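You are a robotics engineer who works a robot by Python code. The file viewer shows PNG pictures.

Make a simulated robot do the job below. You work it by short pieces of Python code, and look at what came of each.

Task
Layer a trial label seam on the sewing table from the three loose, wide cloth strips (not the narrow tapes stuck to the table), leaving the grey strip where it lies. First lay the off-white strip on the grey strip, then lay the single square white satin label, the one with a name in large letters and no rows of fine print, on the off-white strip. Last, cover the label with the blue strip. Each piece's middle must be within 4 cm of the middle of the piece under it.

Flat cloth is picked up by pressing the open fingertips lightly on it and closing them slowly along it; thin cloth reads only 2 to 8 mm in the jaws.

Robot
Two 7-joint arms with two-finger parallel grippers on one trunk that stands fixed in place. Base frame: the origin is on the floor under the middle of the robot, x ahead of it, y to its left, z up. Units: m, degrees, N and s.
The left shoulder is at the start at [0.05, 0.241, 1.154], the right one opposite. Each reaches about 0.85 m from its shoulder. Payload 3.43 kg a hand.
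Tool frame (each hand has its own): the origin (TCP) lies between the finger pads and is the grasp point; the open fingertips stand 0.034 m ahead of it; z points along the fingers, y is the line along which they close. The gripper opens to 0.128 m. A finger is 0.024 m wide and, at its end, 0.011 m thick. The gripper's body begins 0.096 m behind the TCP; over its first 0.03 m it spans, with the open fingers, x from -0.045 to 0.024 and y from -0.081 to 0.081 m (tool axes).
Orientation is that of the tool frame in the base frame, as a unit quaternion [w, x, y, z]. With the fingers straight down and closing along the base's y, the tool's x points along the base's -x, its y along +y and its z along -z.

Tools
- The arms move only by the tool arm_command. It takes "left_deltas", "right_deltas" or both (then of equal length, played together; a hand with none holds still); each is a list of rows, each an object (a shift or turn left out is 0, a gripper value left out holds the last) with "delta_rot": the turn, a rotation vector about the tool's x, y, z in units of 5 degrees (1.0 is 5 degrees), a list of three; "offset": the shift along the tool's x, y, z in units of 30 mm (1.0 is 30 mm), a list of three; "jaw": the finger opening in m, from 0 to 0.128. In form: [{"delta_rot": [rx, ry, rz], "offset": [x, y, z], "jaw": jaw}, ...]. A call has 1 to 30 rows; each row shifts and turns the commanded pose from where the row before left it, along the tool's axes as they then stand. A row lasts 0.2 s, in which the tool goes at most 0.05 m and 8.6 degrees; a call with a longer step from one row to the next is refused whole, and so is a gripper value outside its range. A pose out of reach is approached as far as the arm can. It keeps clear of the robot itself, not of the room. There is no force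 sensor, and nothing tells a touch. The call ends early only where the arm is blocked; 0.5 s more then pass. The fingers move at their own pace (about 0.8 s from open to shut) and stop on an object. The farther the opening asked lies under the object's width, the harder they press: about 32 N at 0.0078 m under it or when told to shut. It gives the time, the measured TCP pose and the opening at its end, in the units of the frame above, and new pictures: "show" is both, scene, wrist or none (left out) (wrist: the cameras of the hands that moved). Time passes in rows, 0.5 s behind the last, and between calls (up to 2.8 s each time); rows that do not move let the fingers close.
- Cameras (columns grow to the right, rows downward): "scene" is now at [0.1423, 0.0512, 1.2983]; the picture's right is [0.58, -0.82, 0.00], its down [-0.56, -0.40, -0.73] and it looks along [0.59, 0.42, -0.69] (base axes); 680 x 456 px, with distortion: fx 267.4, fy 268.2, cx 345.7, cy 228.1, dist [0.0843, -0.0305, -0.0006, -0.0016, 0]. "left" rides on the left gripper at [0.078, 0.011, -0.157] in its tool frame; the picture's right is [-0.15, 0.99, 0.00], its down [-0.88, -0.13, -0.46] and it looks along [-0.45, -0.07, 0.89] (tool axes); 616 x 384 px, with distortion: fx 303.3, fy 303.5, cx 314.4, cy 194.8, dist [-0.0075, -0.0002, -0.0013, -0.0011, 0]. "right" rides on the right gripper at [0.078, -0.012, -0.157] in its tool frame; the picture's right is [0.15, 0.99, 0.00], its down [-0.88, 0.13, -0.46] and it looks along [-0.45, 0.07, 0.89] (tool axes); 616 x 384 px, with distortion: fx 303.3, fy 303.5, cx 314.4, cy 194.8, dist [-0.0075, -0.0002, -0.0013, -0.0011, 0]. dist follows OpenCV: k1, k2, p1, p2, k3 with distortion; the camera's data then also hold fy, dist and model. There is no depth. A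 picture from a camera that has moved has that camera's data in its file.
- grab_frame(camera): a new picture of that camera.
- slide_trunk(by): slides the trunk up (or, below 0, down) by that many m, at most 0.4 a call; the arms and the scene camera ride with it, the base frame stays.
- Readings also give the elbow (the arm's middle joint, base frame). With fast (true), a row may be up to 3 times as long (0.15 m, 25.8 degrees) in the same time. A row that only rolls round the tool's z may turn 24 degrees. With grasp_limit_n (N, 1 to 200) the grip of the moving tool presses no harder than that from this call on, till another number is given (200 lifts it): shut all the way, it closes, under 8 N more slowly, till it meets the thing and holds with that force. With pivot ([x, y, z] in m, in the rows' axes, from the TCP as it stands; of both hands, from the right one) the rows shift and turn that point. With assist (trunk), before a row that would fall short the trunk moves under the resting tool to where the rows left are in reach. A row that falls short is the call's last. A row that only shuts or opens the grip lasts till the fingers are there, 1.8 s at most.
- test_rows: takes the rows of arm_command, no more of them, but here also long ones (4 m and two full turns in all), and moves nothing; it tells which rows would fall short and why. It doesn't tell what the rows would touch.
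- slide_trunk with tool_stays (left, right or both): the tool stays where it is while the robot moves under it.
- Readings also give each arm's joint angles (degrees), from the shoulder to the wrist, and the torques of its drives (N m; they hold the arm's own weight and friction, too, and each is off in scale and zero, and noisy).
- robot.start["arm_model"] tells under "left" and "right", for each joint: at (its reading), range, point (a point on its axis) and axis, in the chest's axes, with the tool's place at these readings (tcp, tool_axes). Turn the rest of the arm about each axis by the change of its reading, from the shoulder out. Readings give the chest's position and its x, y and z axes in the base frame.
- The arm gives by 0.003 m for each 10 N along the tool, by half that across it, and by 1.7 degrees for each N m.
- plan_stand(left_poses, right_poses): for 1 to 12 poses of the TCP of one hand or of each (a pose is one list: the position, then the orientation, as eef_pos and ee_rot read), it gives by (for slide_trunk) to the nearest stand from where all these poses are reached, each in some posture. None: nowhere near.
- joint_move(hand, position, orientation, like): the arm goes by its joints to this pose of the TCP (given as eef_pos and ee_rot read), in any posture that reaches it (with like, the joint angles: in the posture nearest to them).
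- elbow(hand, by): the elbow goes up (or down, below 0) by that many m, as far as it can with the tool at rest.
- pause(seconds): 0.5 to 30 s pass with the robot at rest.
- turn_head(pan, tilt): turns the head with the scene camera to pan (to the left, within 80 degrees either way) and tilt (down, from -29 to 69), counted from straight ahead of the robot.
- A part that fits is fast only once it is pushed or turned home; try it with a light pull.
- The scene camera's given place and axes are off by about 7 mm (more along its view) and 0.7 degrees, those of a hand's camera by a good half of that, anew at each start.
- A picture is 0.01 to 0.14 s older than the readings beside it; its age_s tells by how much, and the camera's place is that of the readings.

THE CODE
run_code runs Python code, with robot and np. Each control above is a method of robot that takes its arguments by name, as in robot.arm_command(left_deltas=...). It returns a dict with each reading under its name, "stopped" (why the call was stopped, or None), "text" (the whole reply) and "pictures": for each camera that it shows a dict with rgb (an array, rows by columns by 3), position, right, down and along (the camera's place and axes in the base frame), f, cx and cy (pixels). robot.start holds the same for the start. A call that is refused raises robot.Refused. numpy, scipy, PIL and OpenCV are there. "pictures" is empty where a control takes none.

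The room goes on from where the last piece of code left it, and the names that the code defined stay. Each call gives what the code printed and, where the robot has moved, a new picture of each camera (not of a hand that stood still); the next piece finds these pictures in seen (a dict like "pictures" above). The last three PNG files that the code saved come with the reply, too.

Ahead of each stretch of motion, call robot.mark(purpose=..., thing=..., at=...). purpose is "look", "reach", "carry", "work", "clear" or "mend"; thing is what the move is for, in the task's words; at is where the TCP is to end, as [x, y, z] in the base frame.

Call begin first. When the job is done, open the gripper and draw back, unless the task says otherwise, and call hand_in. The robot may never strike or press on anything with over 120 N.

Request:
begin()

```text
The code runs in /workdir/runs/start0.
time: 0.0
left_eef_pos: [0.3995, 0.4678, 0.9456]
left_ee_rot: [0.001, 0.0, 1.0, 0.0]
left_opening: 0.1282
left_joint angles: [-26.1, 107.6, 18.8, 101.3, 104.0, -78.9, 16.7]
left_joint torques: [11.5, 12.77, 6.18, -1.81, -0.02, 0.0, 0.01]
left_elbow: [0.1077, 0.5347, 1.2352]
right_eef_pos: [0.4381, 0.0452, 1.0028]
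right_ee_rot: [0.0, 0.0, 1.0, 0.0]
right_opening: 0.128
right_joint angles: [108.4, 3.5, -97.7, 81.0, -70.8, 86.7, -104.3]
right_joint torques: [14.62, 1.14, 5.97, -3.06, 0.02, -0.17, 0.05]
right_elbow: [0.3434, -0.2386, 1.249]
trunk travel left (down, up): [-0.325, 0.076]
chest position: [-0.0004, 0.0003, 1.1543]
chest axes: [[1.0, 0.0, 0.0], [0.0, 1.0, 0.0], [0.0, 0.0, 1.0]]
head pan, tilt: [35.3, 43.3]
at 0 s; pictures: scene, right, left
```

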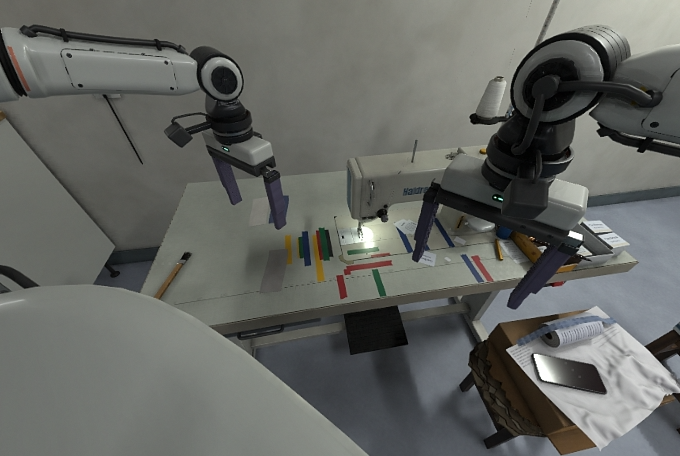

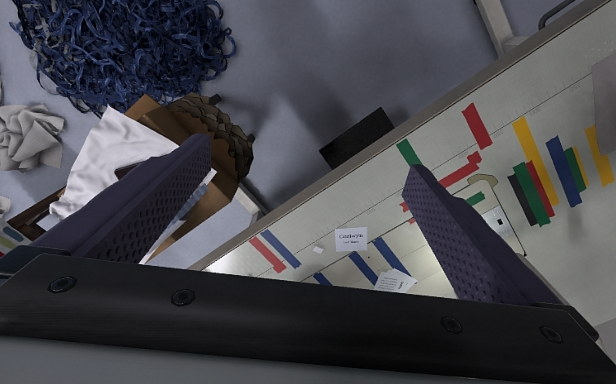

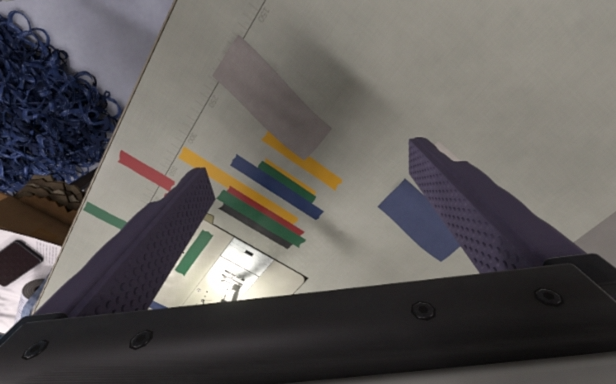

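```python
from PIL import Image
import cv2, json
print(robot.start.keys())
for k,p in robot.start['pictures'].items():
    print(k,{a:(b if a!='rgb' else b.shape) for a,b in p.items()})
def save(p,name,box=None,s=3):
    im=Image.fromarray(p['rgb'].astype(np.uint8))
    if box: im=im.crop(box)
    im=im.resize((int(im.width*s),int(im.height*s)),Image.LANCZOS); im.save(name)
S0=robot.start['pictures']
save(S0['scene'],'a.png',(140,130,660,360),3)
save(S0['left'],'b.png',None,2.5)
save(S0['right'],'c.png',(200,50,616,320),3.5)
```

```text
dict_keys(['stopped', 'text', 'time', 'left_eef_pos', 'left_ee_rot', 'left_opening', 'left_joint angles', 'left_joint torques', 'left_elbow', 'right_eef_pos', 'right_ee_rot', 'right_opening', 'right_joint angles', 'right_joint torques', 'right_elbow', 'trunk travel left (down, up)', 'chest position', 'chest axes', 'head pan, tilt', 'pictures', 'arm_model'])
scene {'position': array([0.1423, 0.0512, 1.2983]), 'right': array([ 0.5778, -0.8162,  0.    ]), 'down': array([-0.5598, -0.3963, -0.7277]), 'along': array([ 0.5939,  0.4204, -0.6859]), 'f': 267.4, 'cx': 345.7, 'cy': 228.1, 'fy': 268.2, 'dist': array([ 0.0843, -0.0305, -0.0006, -0.0016,  0.    ]), 'model': 'radial', 'age_s': 0.041, 'rgb': (456, 680, 3)}
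right {'position': array([0.3607, 0.036 , 1.1597]), 'right': array([-0.1459,  0.9893,  0.0018]), 'down': array([0.8805, 0.1291, 0.4561]), 'along': array([ 0.451 ,  0.0681, -0.89  ]), 'f': 303.3, 'cx': 314.4, 'cy': 194.8, 'fy': 303.5, 'dist': array([-0.0075, -0.0002, -0.0013, -0.0011,  0.    ]), 'model': 'radial', 'age_s': 0.043, 'rgb': (384, 616, 3)}
left {'position': array([0.3219, 0.48  , 1.1022]), 'right': array([1.461e-01, 9.893e-01, 1.000e-04]), 'down': array([ 0.8801, -0.1301,  0.4566]), 'along': array([ 0.4517, -0.0666, -0.8897]), 'f': 303.3, 'cx': 314.4, 'cy': 194.8, 'fy': 303.5, 'dist': array([-0.0075, -0.0002, -0.0013, -0.0011,  0.    ]), 'model': 'radial', 'age_s': 0.024, 'rgb': (384, 616, 3)}
at 0 s; pictures: a.png, b.png, c.png
```

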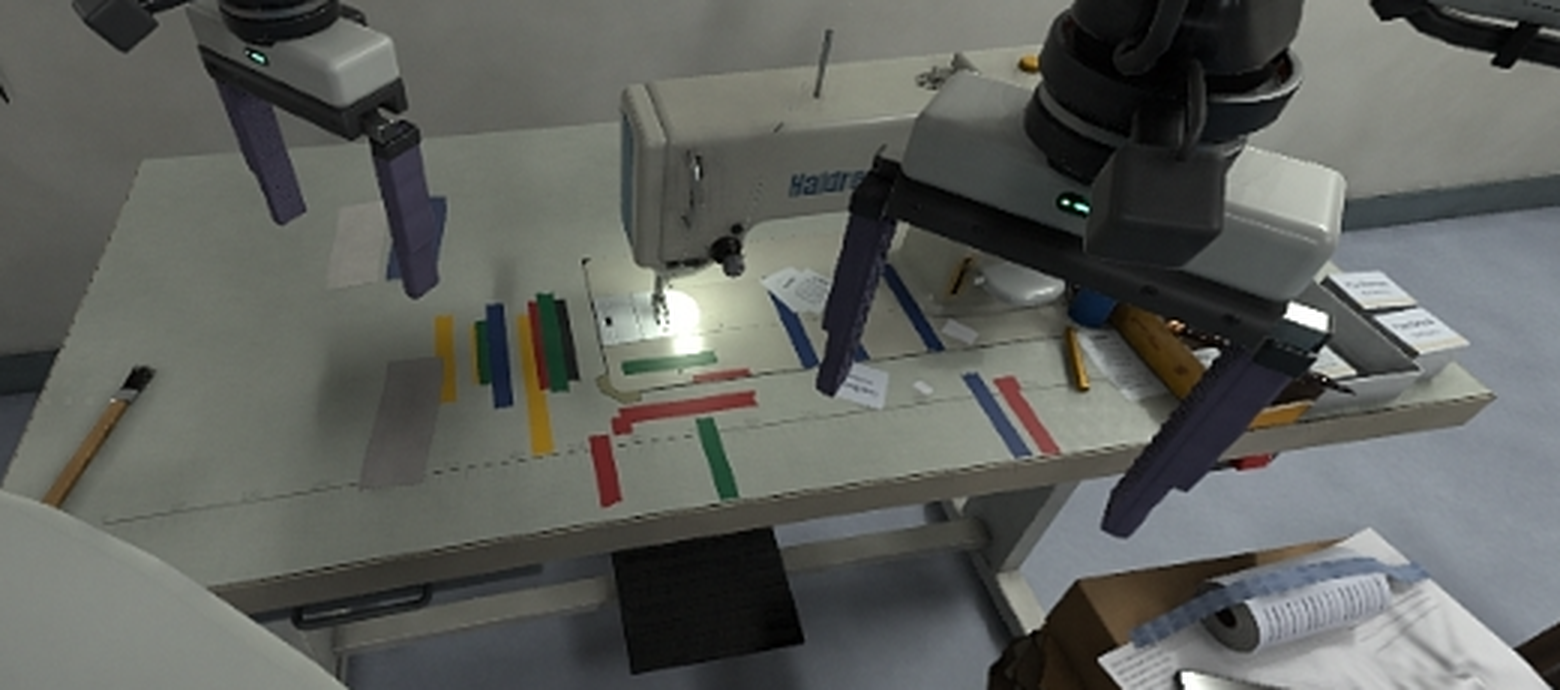

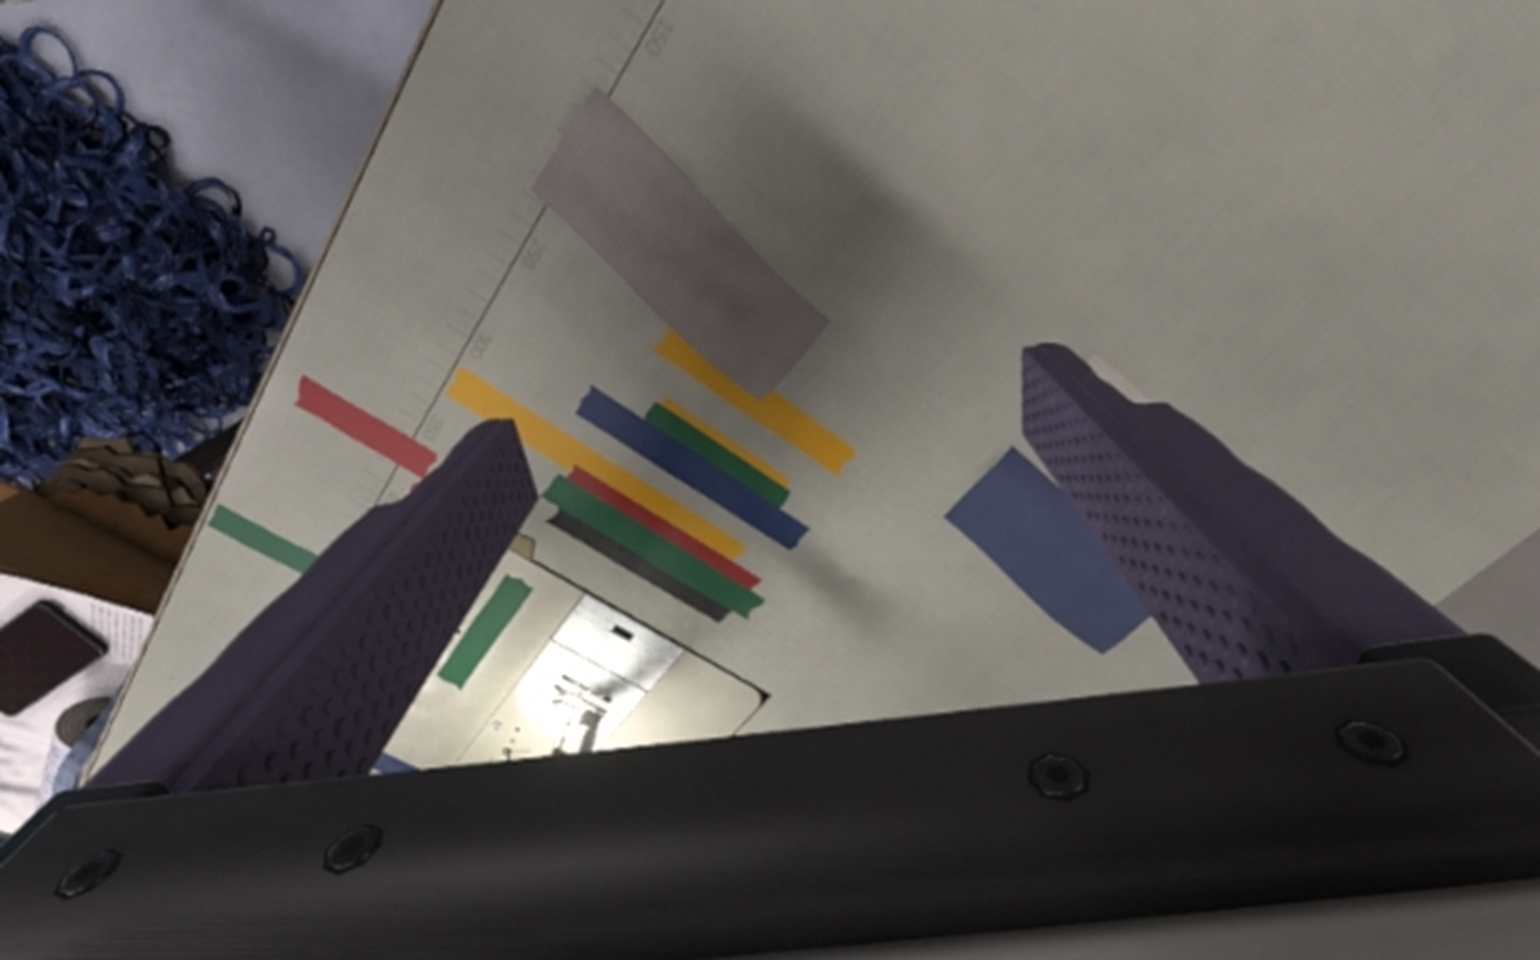

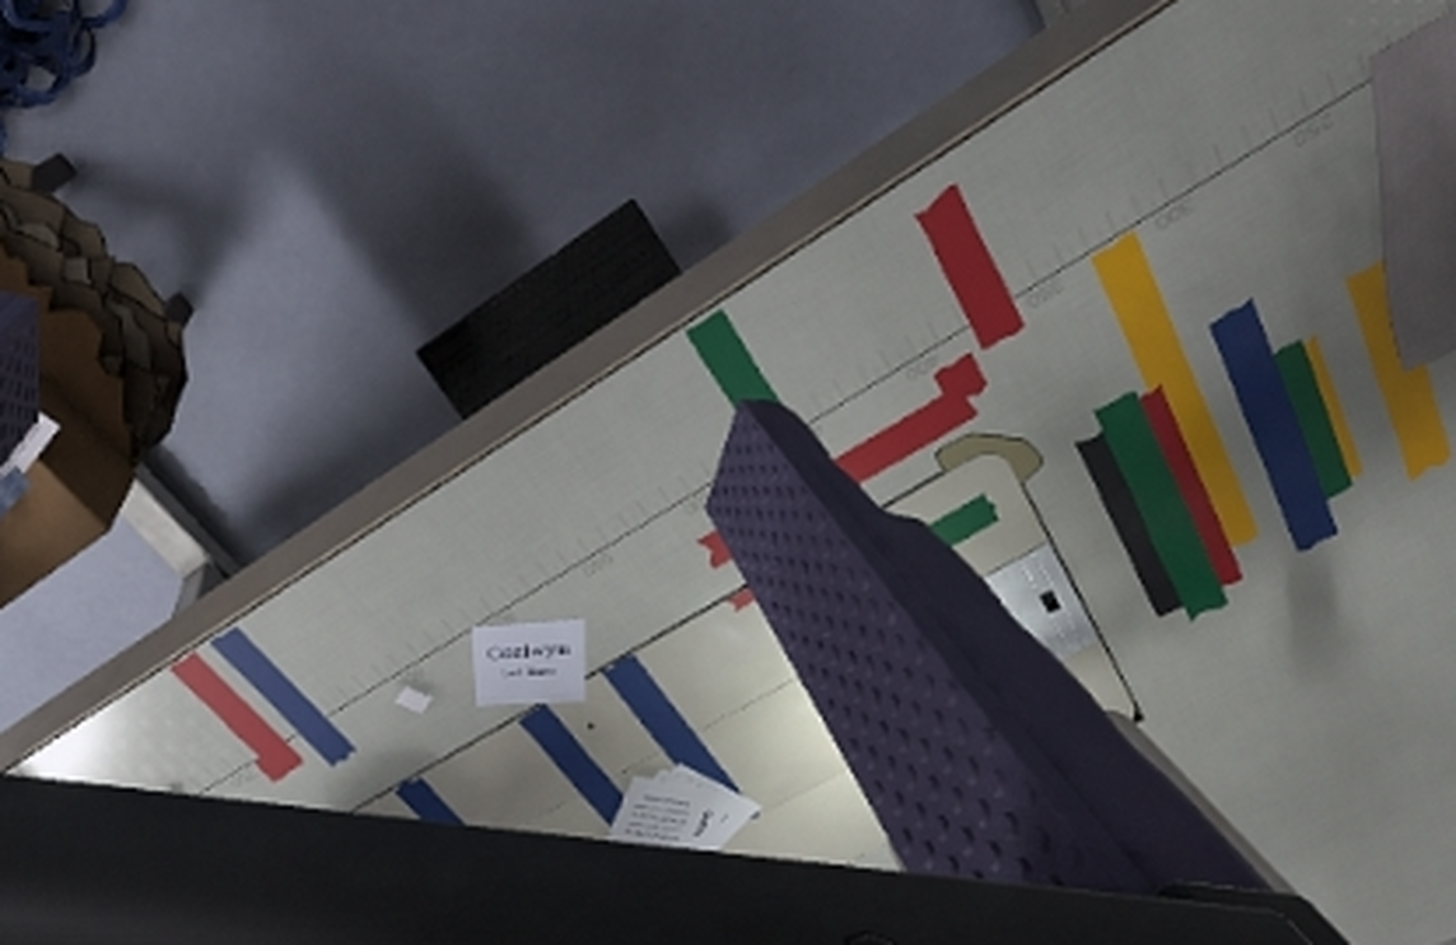

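```python
from scipy.spatial.transform import Rotation as Rot
def KD(p): return np.array([[p['f'],0,p['cx']],[0,p['fy'],p['cy']],[0,0,1.]]),np.array(p['dist'],float)
def ray(p,uv):
    K,D=KD(p)
    x=cv2.undistortPointsIter(np.array([[uv]],float),K,D,None,None,(cv2.TERM_CRITERIA_COUNT|cv2.TERM_CRITERIA_EPS,100,1e-10))[0,0]
    d=x[0]*np.array(p['right'])+x[1]*np.array(p['down'])+np.array(p['along'])
    return np.array(p['position']),d/np.linalg.norm(d)
def onz(p,uv,z):
    o,d=ray(p,uv); return o+d*(z-o[2])/d[2]
def tri(obs):
    A=np.zeros((3,3));b=np.zeros(3);R=[]
    for p,uv in obs:
        o,d=ray(p,uv);M=np.eye(3)-np.outer(d,d);A+=M;b+=M@o;R.append((M,o))
    x=np.linalg.solve(A,b); return x,[round(float(np.linalg.norm(M@(x-o))),4) for M,o in R]
def proj(p,X):
    K,D=KD(p);X=np.atleast_2d(X)-np.array(p['position'])
    c=np.stack([X@p['right'],X@p['down'],X@p['along']],1)
    return cv2.projectPoints(c,np.zeros(3),np.zeros(3),K,D)[0][:,0]
def px(uv,box=(0,0),s=1): return ((uv[0]+.5)/s-.5+box[0],(uv[1]+.5)/s-.5+box[1])
sc=lambda *uv:(S0['scene'],px(uv,(140,130),3)); lf=lambda *uv:(S0['left'],px(uv,(0,0),2.5)); rt=lambda *uv:(S0['right'],px(uv,(200,50),3.5))
F={'greyNR':[sc(423,483),lf(531,188),rt(1370,57)],
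'greyFR':[sc(441,357),lf(762,399),rt(1403,369)],
'greyNL':[sc(360,488),lf(596,87)],'greyFL':[sc(389,362),lf(829,321)],
'redNL':[sc(601,506),lf(304,375),rt(957,184)],'redNR':[sc(622,502),lf(295,406),rt(915,214)],
'yelNL':[sc(533,455),lf(461,366),rt(1137,232)],'blueNL':[sc(495,408),lf(592,386),rt(1252,299)],
'blueFR':[sc(504,304),lf(793,549),rt(1299,551)],
'plate corner':[sc(585,260),lf(768,694),rt(1139,718)],
'hole':[sc(608,321),lf(622,632),rt(1049,601)],
'green':[sc(722,498),lf(219,505),rt(721,311)],
'lab1':[sc(884,409),rt(473,628)],'lab2':[sc(889,372),rt(477,706)],'scrap':[sc(923,387),rt(414,699)]}
for k,v in F.items():
    x,r=tri(v); print(k,x.round(4),r, tri(v[1:])[0].round(4) if len(v)>2 else '')
```

```text
greyNR [0.3402 0.3718 0.7712] [0.0038, 0.0013, 0.0033] [0.3391 0.3709 0.7674]
greyFR [0.4429 0.4513 0.7695] [0.0048, 0.0008, 0.0043] [0.4437 0.45   0.7653]
greyNL [0.3095 0.4082 0.7765] [0.0021, 0.0021] 
greyFL [0.4108 0.4854 0.7752] [0.0009, 0.0009] 
redNL [0.4012 0.2471 0.7731] [0.0047, 0.0008, 0.0044] [0.401  0.2443 0.7691]
redNR [0.4139 0.2363 0.7726] [0.0047, 0.0003, 0.0046] [0.4141 0.2334 0.7689]
yelNL [0.4077 0.3187 0.7721] [0.0039, 0.0008, 0.0035] [0.4075 0.317  0.7687]
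blueNL [0.4255 0.3746 0.7713] [0.0041, 0.0005, 0.0038] [0.4254 0.3733 0.7676]
blueFR [0.5264 0.4534 0.7684] [0.0033, 0.0006, 0.0034] [0.527  0.4526 0.7656]
plate corner [0.6196 0.426  0.7702] [0.0048, 0.0009, 0.0045] [0.6212 0.4245 0.7667]
hole [0.5626 0.3552 0.7723] [0.0052, 0.0011, 0.0047] [0.5645 0.3528 0.7687]
green [0.4584 0.1766 0.774 ] [0.0052, 0.0009, 0.0048] [0.4587 0.1731 0.7698]
lab1 [0.6176 0.1115 0.7646] [0.0053, 0.0053] 
lab2 [0.6701 0.1244 0.7522] [0.0063, 0.0063] 
scrap [0.6618 0.0929 0.7624] [0.0064, 0.0064]
at 0 s; pictures: none, as the robot has not moved
```

```python
ZT=0.769
def show(name,obs,z=None):
    P=np.array([onz(p,uv,z or ZT) for p,uv in obs]); print(name,P[:,:2].round(4).tolist(),'mid',P.mean(0).round(4),'sides',[round(float(np.linalg.norm(P[i]-P[i-1])),4) for i in range(len(P))],'ang',[round(float(np.degrees(np.arctan2(*(P[i]-P[i-1])[[1,0]]))),1) for i in range(len(P))]); return P
G=show('grey L',[lf(596,87),lf(531,188),lf(762,399),lf(829,321)])
show('grey S',[sc(360,488),sc(423,483),sc(441,357),sc(389,362)])
show('blue L',[lf(1013,447),lf(945,516),lf(1104,654)])
show('blue S',[sc(387,281),sc(447,197)])
show('white S',[sc(326,288),sc(384,283),sc(383,201),sc(343,206)])
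show('white L',[lf(1096,352)])
show('label R',[rt(473,628),rt(584,619),rt(585,701),rt(477,706)])
def ortho(p,xr,yr,res=0.001,z=None):
    z=z or ZT
    xs=np.arange(xr[1],xr[0],-res);ys=np.arange(yr[1],yr[0],-res)
    X,Y=np.meshgrid(xs,ys,indexing='ij');P=np.stack([X.ravel(),Y.ravel(),np.full(X.size,z)],1)
    K,D=KD(p);Q=P-p['position'];c=np.stack([Q@p['right'],Q@p['down'],Q@p['along']],1)
    x=c[:,0]/c[:,2];y=c[:,1]/c[:,2];r2=x*x+y*y;k=1+D[0]*r2+D[1]*r2*r2
    u=K[0,0]*(x*k+2*D[2]*x*y+D[3]*(r2+2*x*x))+K[0,2];v=K[1,1]*(y*k+D[2]*(r2+2*y*y)+2*D[3]*x*y)+K[1,2]
    u[(c[:,2]<0.01)|(r2>3.5)]=-99
    im=cv2.remap(p['rgb'].astype(np.uint8),u.reshape(X.shape).astype(np.float32),v.reshape(X.shape).astype(np.float32),cv2.INTER_CUBIC)
    for g in np.arange(np.ceil(xr[0]/.05)*.05,xr[1],.05):
        r=int(round((xr[1]-g)/res));cv2.line(im,(0,r),(12,r),(255,0,0),1);cv2.putText(im,'%.2f'%g,(14,r+4),0,.4,(255,0,0),1)
    for g in np.arange(np.ceil(yr[0]/.05)*.05,yr[1],.05):
        r=int(round((yr[1]-g)/res));cv2.line(im,(r,0),(r,12),(255,0,0),1);cv2.putText(im,'%.2f'%g,(r-14,24),0,.4,(255,0,0),1)
    return im
Image.fromarray(ortho(S0['scene'],(0.1,1.0),(-0.3,0.95),0.001)).save('a.png')
print(robot.start['arm_model'])
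```

```text
grey L [[0.3072, 0.4074], [0.339, 0.3714], [0.4435, 0.4504], [0.4116, 0.4858]] mid [0.3753 0.4287 0.769 ] sides [0.1305, 0.048, 0.131, 0.0476] ang [-143.1, -48.5, 37.1, 132.0]
grey S [[0.3139, 0.4125], [0.344, 0.3767], [0.4452, 0.4577], [0.415, 0.4905]] mid [0.3795 0.4343 0.769 ] sides [0.1276, 0.0467, 0.1296, 0.0446] ang [-142.3, -50.0, 38.6, 132.7]
blue L [[0.4852, 0.566], [0.5186, 0.5316], [0.6203, 0.6152]] mid [0.5414 0.571  0.769 ] sides [0.1438, 0.0479, 0.1317] ang [-160.0, -45.9, 39.4]
blue S [[0.4872, 0.5707], [0.6201, 0.6195]] mid [0.5537 0.5951 0.769 ] sides [0.1416, 0.1416] ang [-159.8, 20.2]
white S [[0.4469, 0.6102], [0.4836, 0.5709], [0.5746, 0.6702], [0.5436, 0.6978]] mid [0.5122 0.6373 0.769 ] sides [0.1305, 0.0538, 0.1347, 0.0415] ang [-137.8, -47.0, 47.5, 138.3]
white L [[0.4433, 0.6039]] mid [0.4433 0.6039 0.769 ] sides [0.0] ang [0.0]
label R [[0.6127, 0.1056], [0.6011, 0.1528], [0.6445, 0.1633], [0.6544, 0.1149]] mid [0.6282 0.1341 0.769 ] sides [0.0427, 0.0487, 0.0447, 0.0494] ang [-167.4, 103.8, 13.5, -78.5]
{'left': {'at': [-26.13, 107.59, 18.75, 101.33, 104.04, -78.9, 16.75], 'range': [[-66.0, 170.0], [-23.0, 147.0], [-147.0, 147.0], [2.0, 144.0], [-164.0, 164.0], [-115.0, 115.0], [-172.0, 172.0]], 'point': [[0.05, 0.1768, 0.0], [0.05, 0.2412, 0.0], [0.0624, 0.3298, 0.0252], [0.111, 0.5347, 0.0813], [0.2077, 0.5259, 0.0676], [0.3994, 0.4683, 0.0283], [0.3994, 0.4683, -0.0267]], 'axis': [[0.0, -1.0, 0.0], [0.8978, 0.0, -0.4404], [-0.1331, -0.9532, -0.2714], [-0.1089, 0.2862, -0.952], [-0.9398, 0.2825, 0.1924], [-0.2879, -0.9577, -0.0001], [-0.0002, 0.0, 1.0]], 'slides': [False, False, False, False, False, False, False], 'tcp': [0.3994, 0.4683, -0.2077], 'tool_axes': [[-1.0, -0.0003, -0.0002], [-0.0003, 1.0, 0.0], [0.0002, 0.0, -1.0]]},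 'right': {'at': [108.42, 3.45, -97.74, 80.95, -70.78, 86.66, -104.3], 'range': [[-66.0, 170.0], [-23.0, 147.0], [-147.0, 147.0], [2.0, 144.0], [-164.0, 164.0], [-115.0, 115.0], [-172.0, 172.0]], 'point': [[0.05, -0.1767, 0.0], [0.05, -0.2411, 0.0], [0.1381, -0.2467, 0.0293], [0.3456, -0.24, 0.0956], [0.3877, -0.1515, 0.0966], [0.438, 0.0459, 0.0848], [0.438, 0.0459, 0.0298]], 'axis': [[0.0, -1.0, 0.0], [0.316, 0.0, -0.9488], [0.947, -0.0602, 0.3154], [-0.3054, 0.1345, 0.9427], [0.2469, 0.9673, -0.058], [-0.9689, 0.2473, 0.0], [0.0001, 0.0002, -1.0]], 'slides': [False, False, False, False, False, False, False], 'tcp': [0.438, 0.0459, -0.1512], 'tool_axes': [[-1.0, 0.0003, -0.0001], [0.0003, 1.0, 0.0002], [0.0001, 0.0002, -1.0]]}}
at 0 s; pictures: a.png
```

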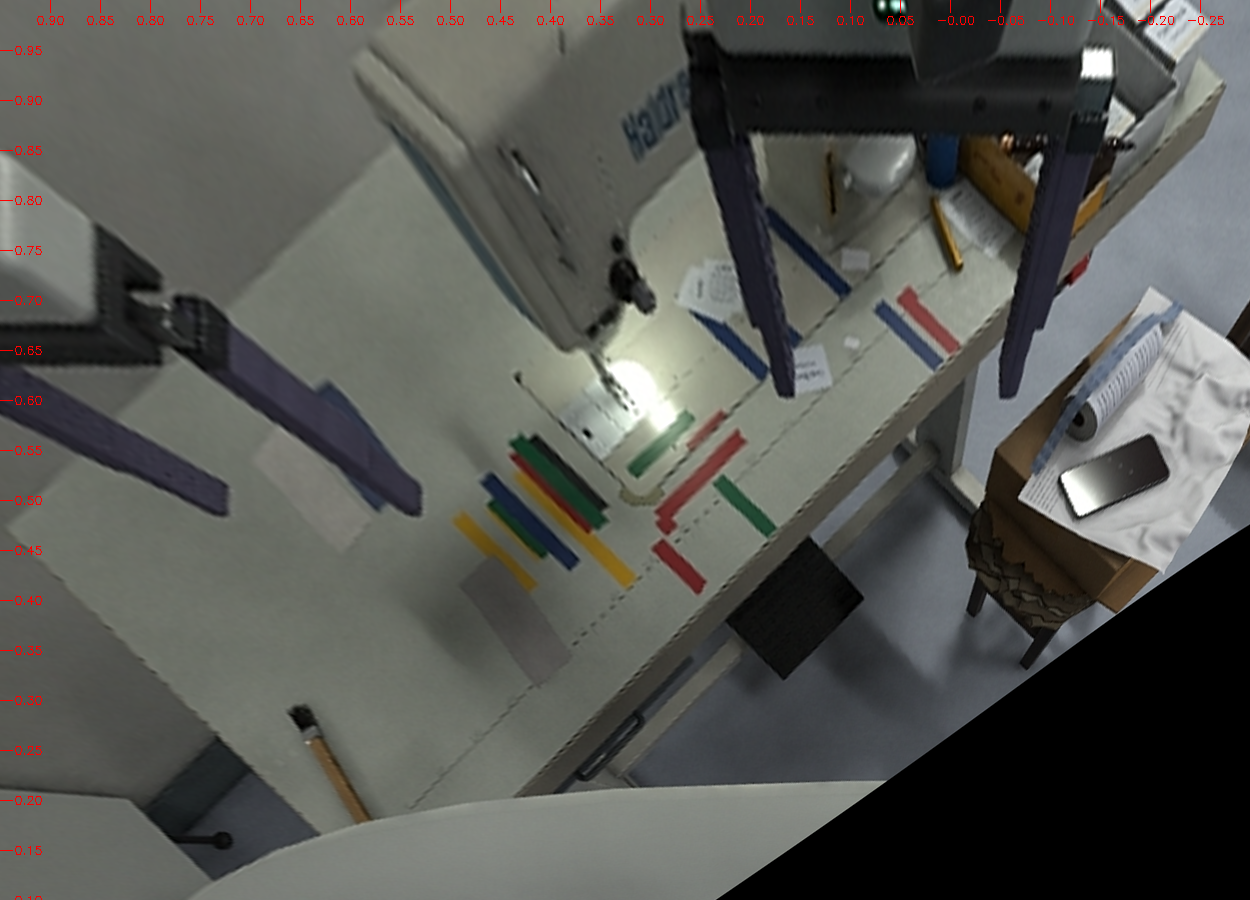

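```python
R0=np.diag([-1.,1,-1])
def Rt(yaw,lean=0,roll=0):
    # lean>0: the hand's body goes toward tool +x (camera side)
    return Rot.from_euler('z',yaw,degrees=True).as_matrix()@R0@Rot.from_euler('y',-lean,degrees=True).as_matrix()@Rot.from_euler('x',roll,degrees=True).as_matrix()
def quat(R): q=Rot.from_matrix(R).as_quat(); return [q[3],q[0],q[1],q[2]]
def q2R(q): return Rot.from_quat([q[1],q[2],q[3],q[0]]).as_matrix()
def pose(p,R): return [float(v) for v in list(p)+quat(R)]
print(Rt(40,15)[:,2])
for n,p,R in [('white',[.510,.632,.803],Rt(-46)),('blue',[.552,.590,.803],Rt(-50.6)),('blue up',[.552,.590,.88],Rt(-50.6)),('grey',[.375,.429,.803],Rt(-53)),('label',[.628,.134,.803],Rt(14)),('label lean',[.62,.127,.803],Rt(40,15))]:
    r=robot.plan_stand(left_poses=[pose(p,R)]); print(n,r['text'])
save(S0['scene'],'a.png',(320,120,480,290),7)
save(S0['scene'],'b.png',(235,175,315,245),12)
```

```text
[ 0.19826689  0.16636568 -0.96592583]
white by: None
blue by: None
blue up by: None
grey by: 0.0
label by: None
label lean by: -0.1
at 0 s; pictures: scene, a.png, b.png
```

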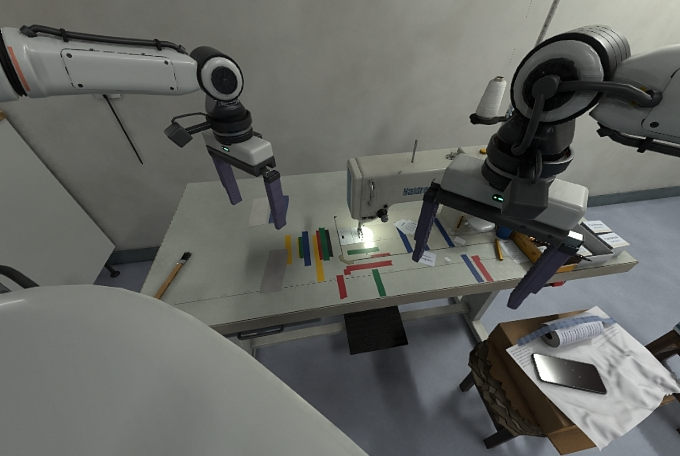

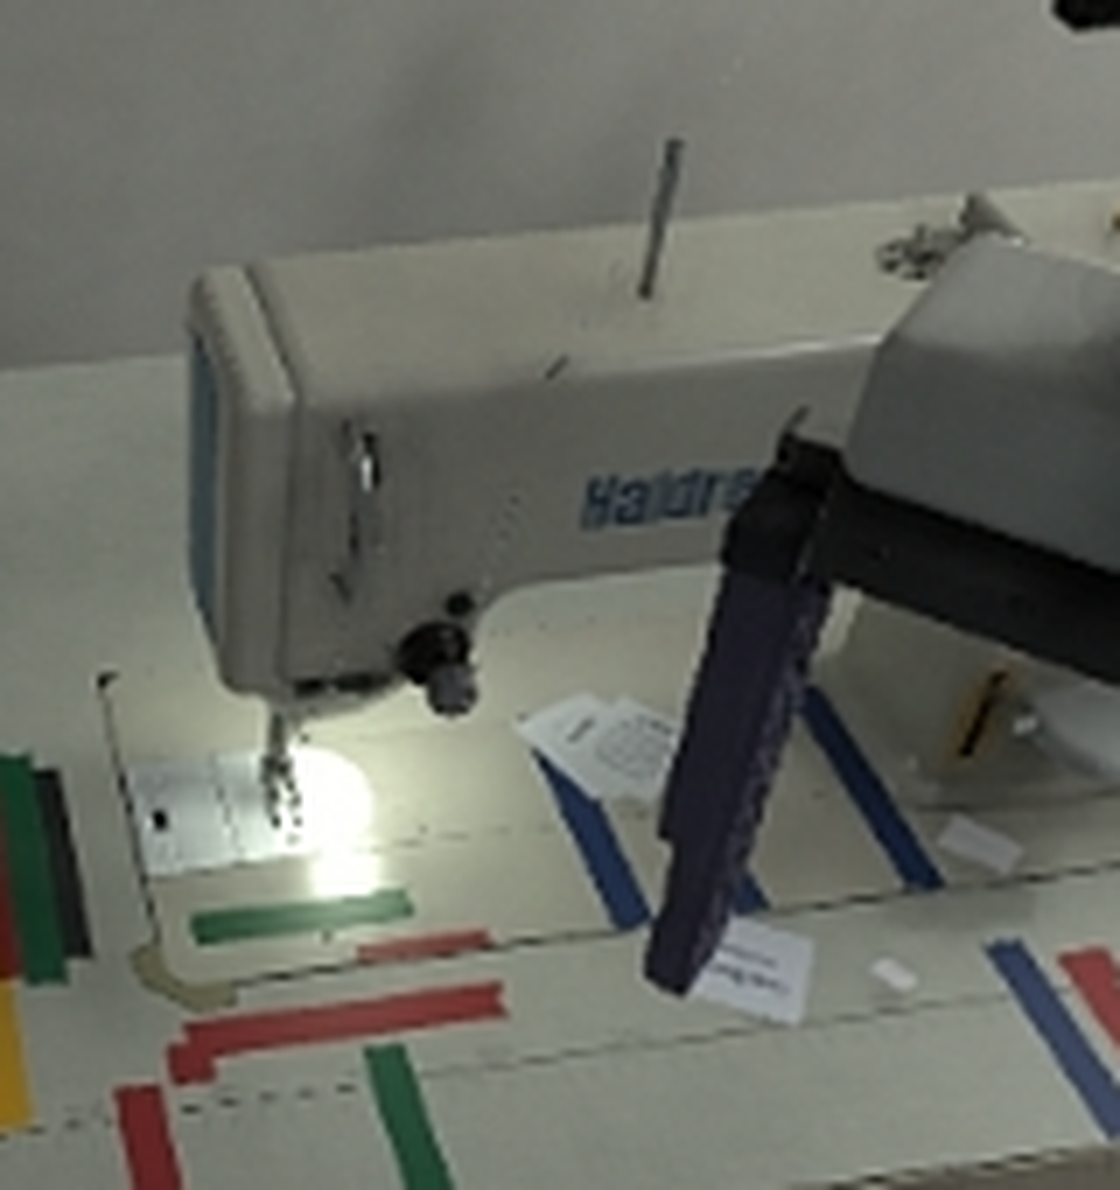

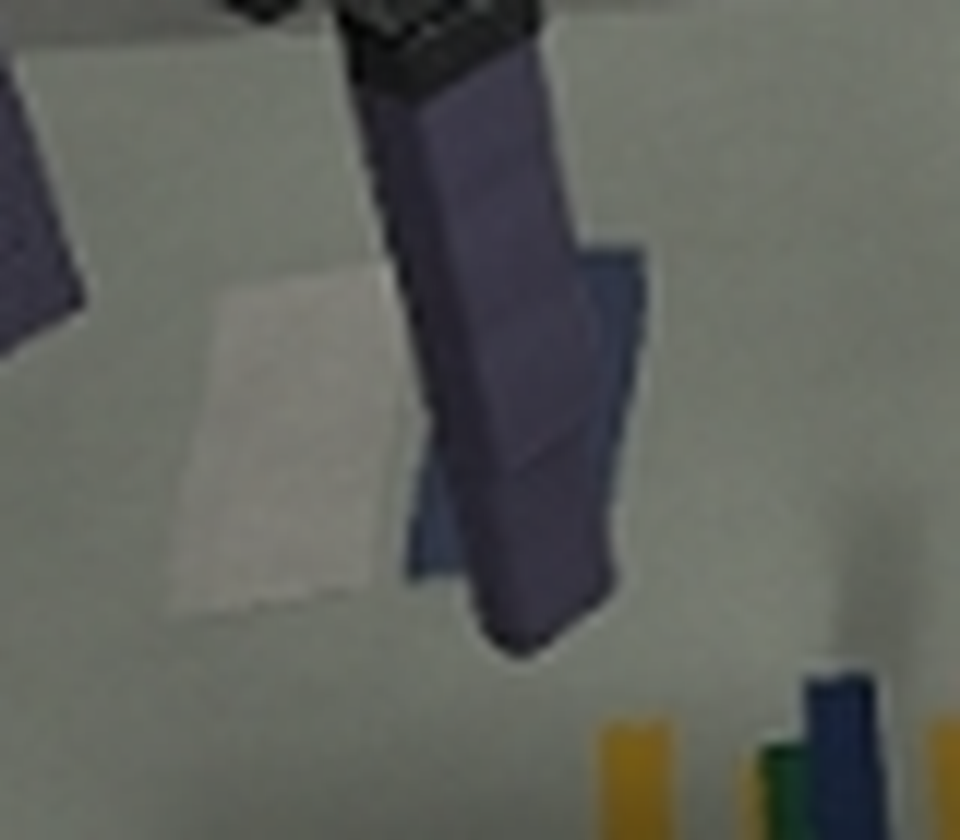

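```python
AM=robot.start['arm_model']
def fk(hand,q,chest=np.array([0,0,1.1543])):
    m=AM[hand];T=np.eye(4);pts=[]
    for a0,a,p,ax in zip(m['at'],q,m['point'],m['axis']):
        p=np.array(p);ax=np.array(ax)/np.linalg.norm(ax)
        pts.append(T[:3,:3]@p+T[:3,3]+chest)
        Rj=Rot.from_rotvec(ax*np.radians(a-a0)).as_matrix();Tj=np.eye(4);Tj[:3,:3]=Rj;Tj[:3,3]=p-Rj@p;T=T@Tj
    return T[:3,:3]@np.array(m['tcp'])+T[:3,3]+chest,T[:3,:3]@np.array(m['tool_axes']).T,np.array(pts)
q=np.array(AM['left']['at'])
for e in [2,10,15,20,30,40,50,60,100]:
    q[3]=e;p,R,pts=fk('left',q);print(e,np.linalg.norm(pts[5]-pts[1]).round(4))
for n,c,ang in [('white',[.508,.632],44),('blue',[.552,.590],39.4)]:
  d=np.array([np.cos(np.radians(ang)),np.sin(np.radians(ang))])
  for off in [0,.01,.02,.03,.04]:
    p=list(np.array(c)-off*d)+[.803]
    print(n,'along',off,round(np.hypot(p[0]-.05,p[1]-.241),3),robot.plan_stand(left_poses=[pose(p,Rt(ang-90))])['text'])
  for lean in [5,8,10,15,20]:
    R=Rt(ang,lean);p=np.array(c+[.769])-.034*R[:,2]
    print(n,'lean',lean,robot.plan_stand(left_poses=[pose(p,R)])['text'])
for yaw in [14,40]:
  for lean in [3,5,8,10,15,20]:
    R=Rt(yaw,lean);p=np.array([.628,.134,.769])-.034*R[:,2]
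    print('label',yaw,'lean',lean,robot.plan_stand(left_poses=[pose(p,R)])['text'])
```

```text
2 0.6105
10 0.6111
15 0.61
20 0.6076
30 0.5995
40 0.5869
50 0.5697
60 0.5483
100 0.4228
white along 0 0.602 by: None
white along 0.01 0.592 by: None
white along 0.02 0.582 by: None
white along 0.03 0.572 by: -0.1
white along 0.04 0.562 by: -0.1
white lean 5 by: -0.1
white lean 8 by: -0.1
white lean 10 by: -0.1
white lean 15 by: -0.1
white lean 20 by: -0.1
blue along 0 0.611 by: None
blue along 0.01 0.601 by: None
blue along 0.02 0.591 by: None
blue along 0.03 0.581 by: None
blue along 0.04 0.572 by: -0.1
blue lean 5 by: None
blue lean 8 by: -0.1
blue lean 10 by: -0.1
blue lean 15 by: -0.1
blue lean 20 by: -0.1
label 14 lean 3 by: -0.1
label 14 lean 5 by: -0.1
label 14 lean 8 by: -0.1
label 14 lean 10 by: -0.1
label 14 lean 15 by: -0.1
label 14 lean 20 by: -0.1
label 40 lean 3 by: -0.1
label 40 lean 5 by: -0.1
label 40 lean 8 by: -0.1
label 40 lean 10 by: -0.1
label 40 lean 15 by: -0.1
label 40 lean 20 by: -0.1
at 0 s; pictures: scene
```

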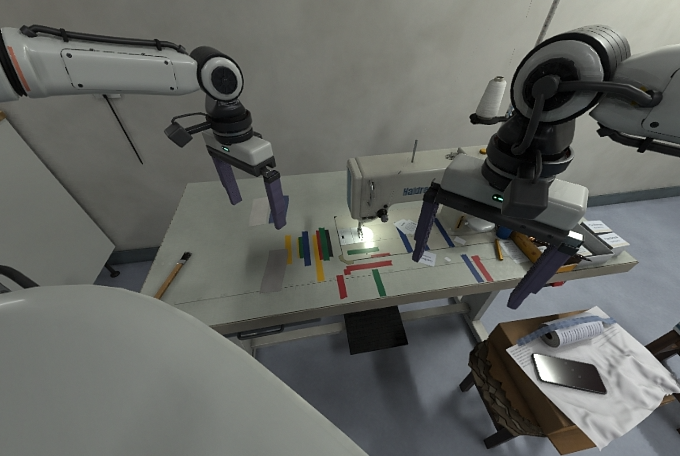

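```python
sb=lambda *uv:(S0['scene'],px(uv,(235,175),12))
W=show('white',[sb(165,617),sb(375,588),sb(405,262),sb(222,290)])
from scipy.spatial.transform import Slerp
CMD={h:(np.array(robot.start[h+'_eef_pos']),q2R(robot.start[h+'_ee_rot'])) for h in ('left','right')}
def rows_from(p0,R_0,poses,jaws=None):
    rows=[];p=np.array(p0);R=R_0
    for i,(p1,R1) in enumerate(poses):
        r={'offset':[float(v) for v in R.T@(np.array(p1)-p)/.03],'delta_rot':[float(v) for v in np.degrees(Rot.from_matrix(R.T@R1).as_rotvec())/5]}
        if jaws is not None and jaws[i] is not None: r['jaw']=float(jaws[i])
        rows.append(r);p=np.array(p1);R=R1
    return rows
def ease(n):
    t=np.arange(1,n+1)/n; return .5*t+.5*(1-np.cos(np.pi*t))/2
def line(p0,R_0,p1,R1,n):
    sl=Slerp([0,1],Rot.from_matrix([R_0,R1]))
    return [(np.array(p0)+(np.array(p1)-p0)*s,sl(min(s,1)).as_matrix()) for s in ease(n)]
def rep(r,hands=('left',)):
    for h in hands:
        R=q2R(r[h+'_ee_rot']);p=np.array(r[h+'_eef_pos'])
        print(h,'t',r['time'],'pos',p,'err mm',((p-CMD[h][0])*1000).round(1),'rot err',np.degrees(Rot.from_matrix(CMD[h][1].T@R).as_rotvec()).round(2),'open',r[h+'_opening'],'\n q',r[h+'_joint angles'],'tau',r[h+'_joint torques'],'elbow',r[h+'_elbow'],'chest',r['chest position'],'stopped',r['stopped'])
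def sync(r,hands=('left','right')):
    for h in hands: CMD[h]=(np.array(r[h+'_eef_pos']),q2R(r[h+'_ee_rot']))
LOG=[]
def go(poses,jaws=None,rposes=None,test=False,**kw):
    a={'left_deltas':rows_from(*CMD['left'],poses,jaws)}
    if rposes: a['right_deltas']=rows_from(*CMD['right'],rposes)
    if test:
        r=robot.test_rows(**a);print(r['text']);return r
    r=robot.arm_command(**a,**kw)
    CMD['left']=(np.array(poses[-1][0]),poses[-1][1])
    if rposes: CMD['right']=(np.array(rposes[-1][0]),rposes[-1][1])
    rep(r,('left','right') if rposes else ('left',));LOG.append(r)
    return r
robot.mark(purpose='reach',thing='off-white strip',at=[0.482,0.607,0.84])
r=robot.slide_trunk(by=-0.1);sync(r);rep(r,('left','right'))
S1={c:robot.grab_frame(camera=c)['pictures'][c] for c in ('scene','left','right')}
PL=line(*CMD['left'],[0.482,0.607,0.84],Rt(-46),9)
PR=line(*CMD['right'],CMD['right'][0]+np.array([-0.03,-0.24,0.0]),CMD['right'][1],9)
go(PL,list(np.linspace(.118,.04,9)),PR,test=True)
```

```text
white [[0.446, 0.6093], [0.4818, 0.5767], [0.5775, 0.6689], [0.5405, 0.6987]] mid [0.5114 0.6384 0.769 ] sides [0.13, 0.0484, 0.1328, 0.0475] ang [-136.6, -42.3, 43.9, 141.1]
left t 1.8 pos [0.399  0.4669 0.8461] err mm [0. 0. 0.] rot err [0. 0. 0.] open 0.1282 
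 q [-25.8, 107.6, 18.6, 101.4, 104.1, -79.0, 16.8] tau [10.98, 13.22, 6.47, -1.23, -0.08, 0.15, 0.01] elbow [0.1103, 0.5368, 1.1346] chest [-0.0011, 0.0003, 1.0534] stopped None
right t 1.8 pos [0.4387 0.046  0.9047] err mm [0. 0. 0.] rot err [0. 0. 0.] open 0.128 
 q [108.5, 3.5, -97.6, 80.9, -70.7, 86.8, -104.4] tau [14.52, 0.45, 5.4, -2.38, -0.06, -0.25, 0.13] elbow [0.345, -0.2408, 1.1504] chest [-0.0011, 0.0003, 1.0534] stopped None
every row is in reach
at 2 s; pictures: scene, right, left
```

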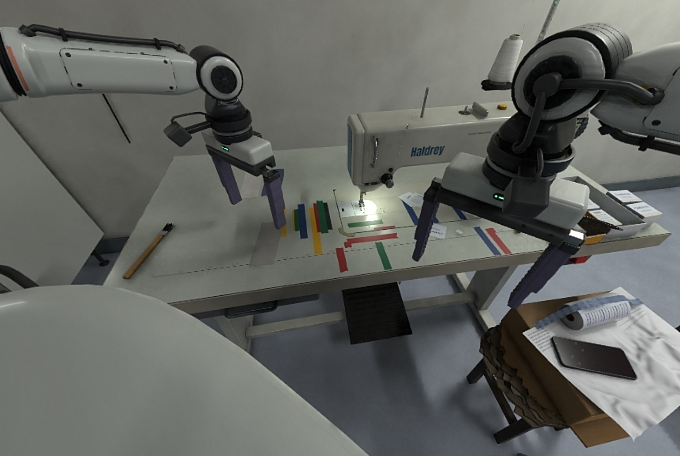

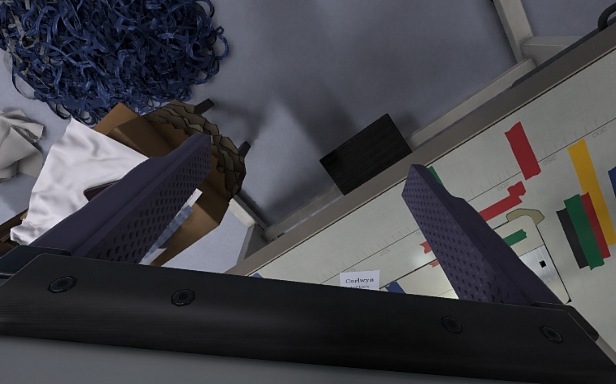

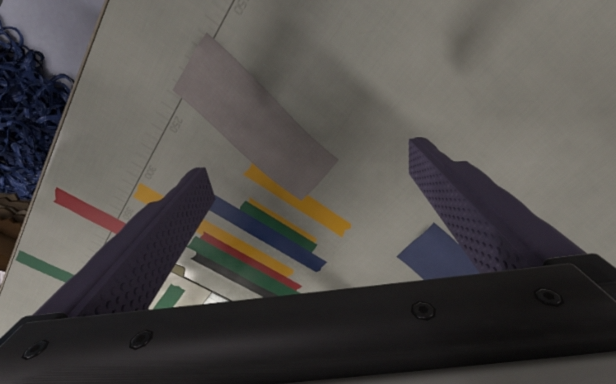

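```python
r=go(PL,list(np.linspace(.118,.04,9)),PR,show='both')
S2=r['pictures']
save(S2['left'],'a.png',None,2.5)
save(S1['left'],'b.png',None,2.5)
Image.fromarray(ortho(S2['left'],(0.38,.68),(0.47,0.77),0.0003)).save('c.png')
```

```text
left t 4.1 pos [0.4825 0.6094 0.8414] err mm [0.5 2.4 1.4] rot err [ 0.02 -0.26  0.05] open 0.0401 
 q [-59.5, 121.6, 33.4, 50.9, 121.6, -78.1, -64.6] tau [17.03, 8.13, 3.72, -2.95, -0.13, 0.14, 0.03] elbow [0.2062, 0.4998, 1.1297] chest [0.0007, 0.0006, 1.0545] stopped None
right t 4.1 pos [ 0.4082 -0.1929  0.9045] err mm [-0.5  1.1 -0.2] rot err [ 0.   -0.11  0.  ] open 0.128 
 q [111.8, 47.3, -100.3, 112.8, -74.2, 89.7, -115.9] tau [12.19, -2.31, 5.52, -2.34, -0.08, -0.05, -0.02] elbow [0.2595, -0.4552, 1.1336] chest [0.0007, 0.0006, 1.0545] stopped None
at 4 s; pictures: scene, right, left, a.png, b.png, c.png
```

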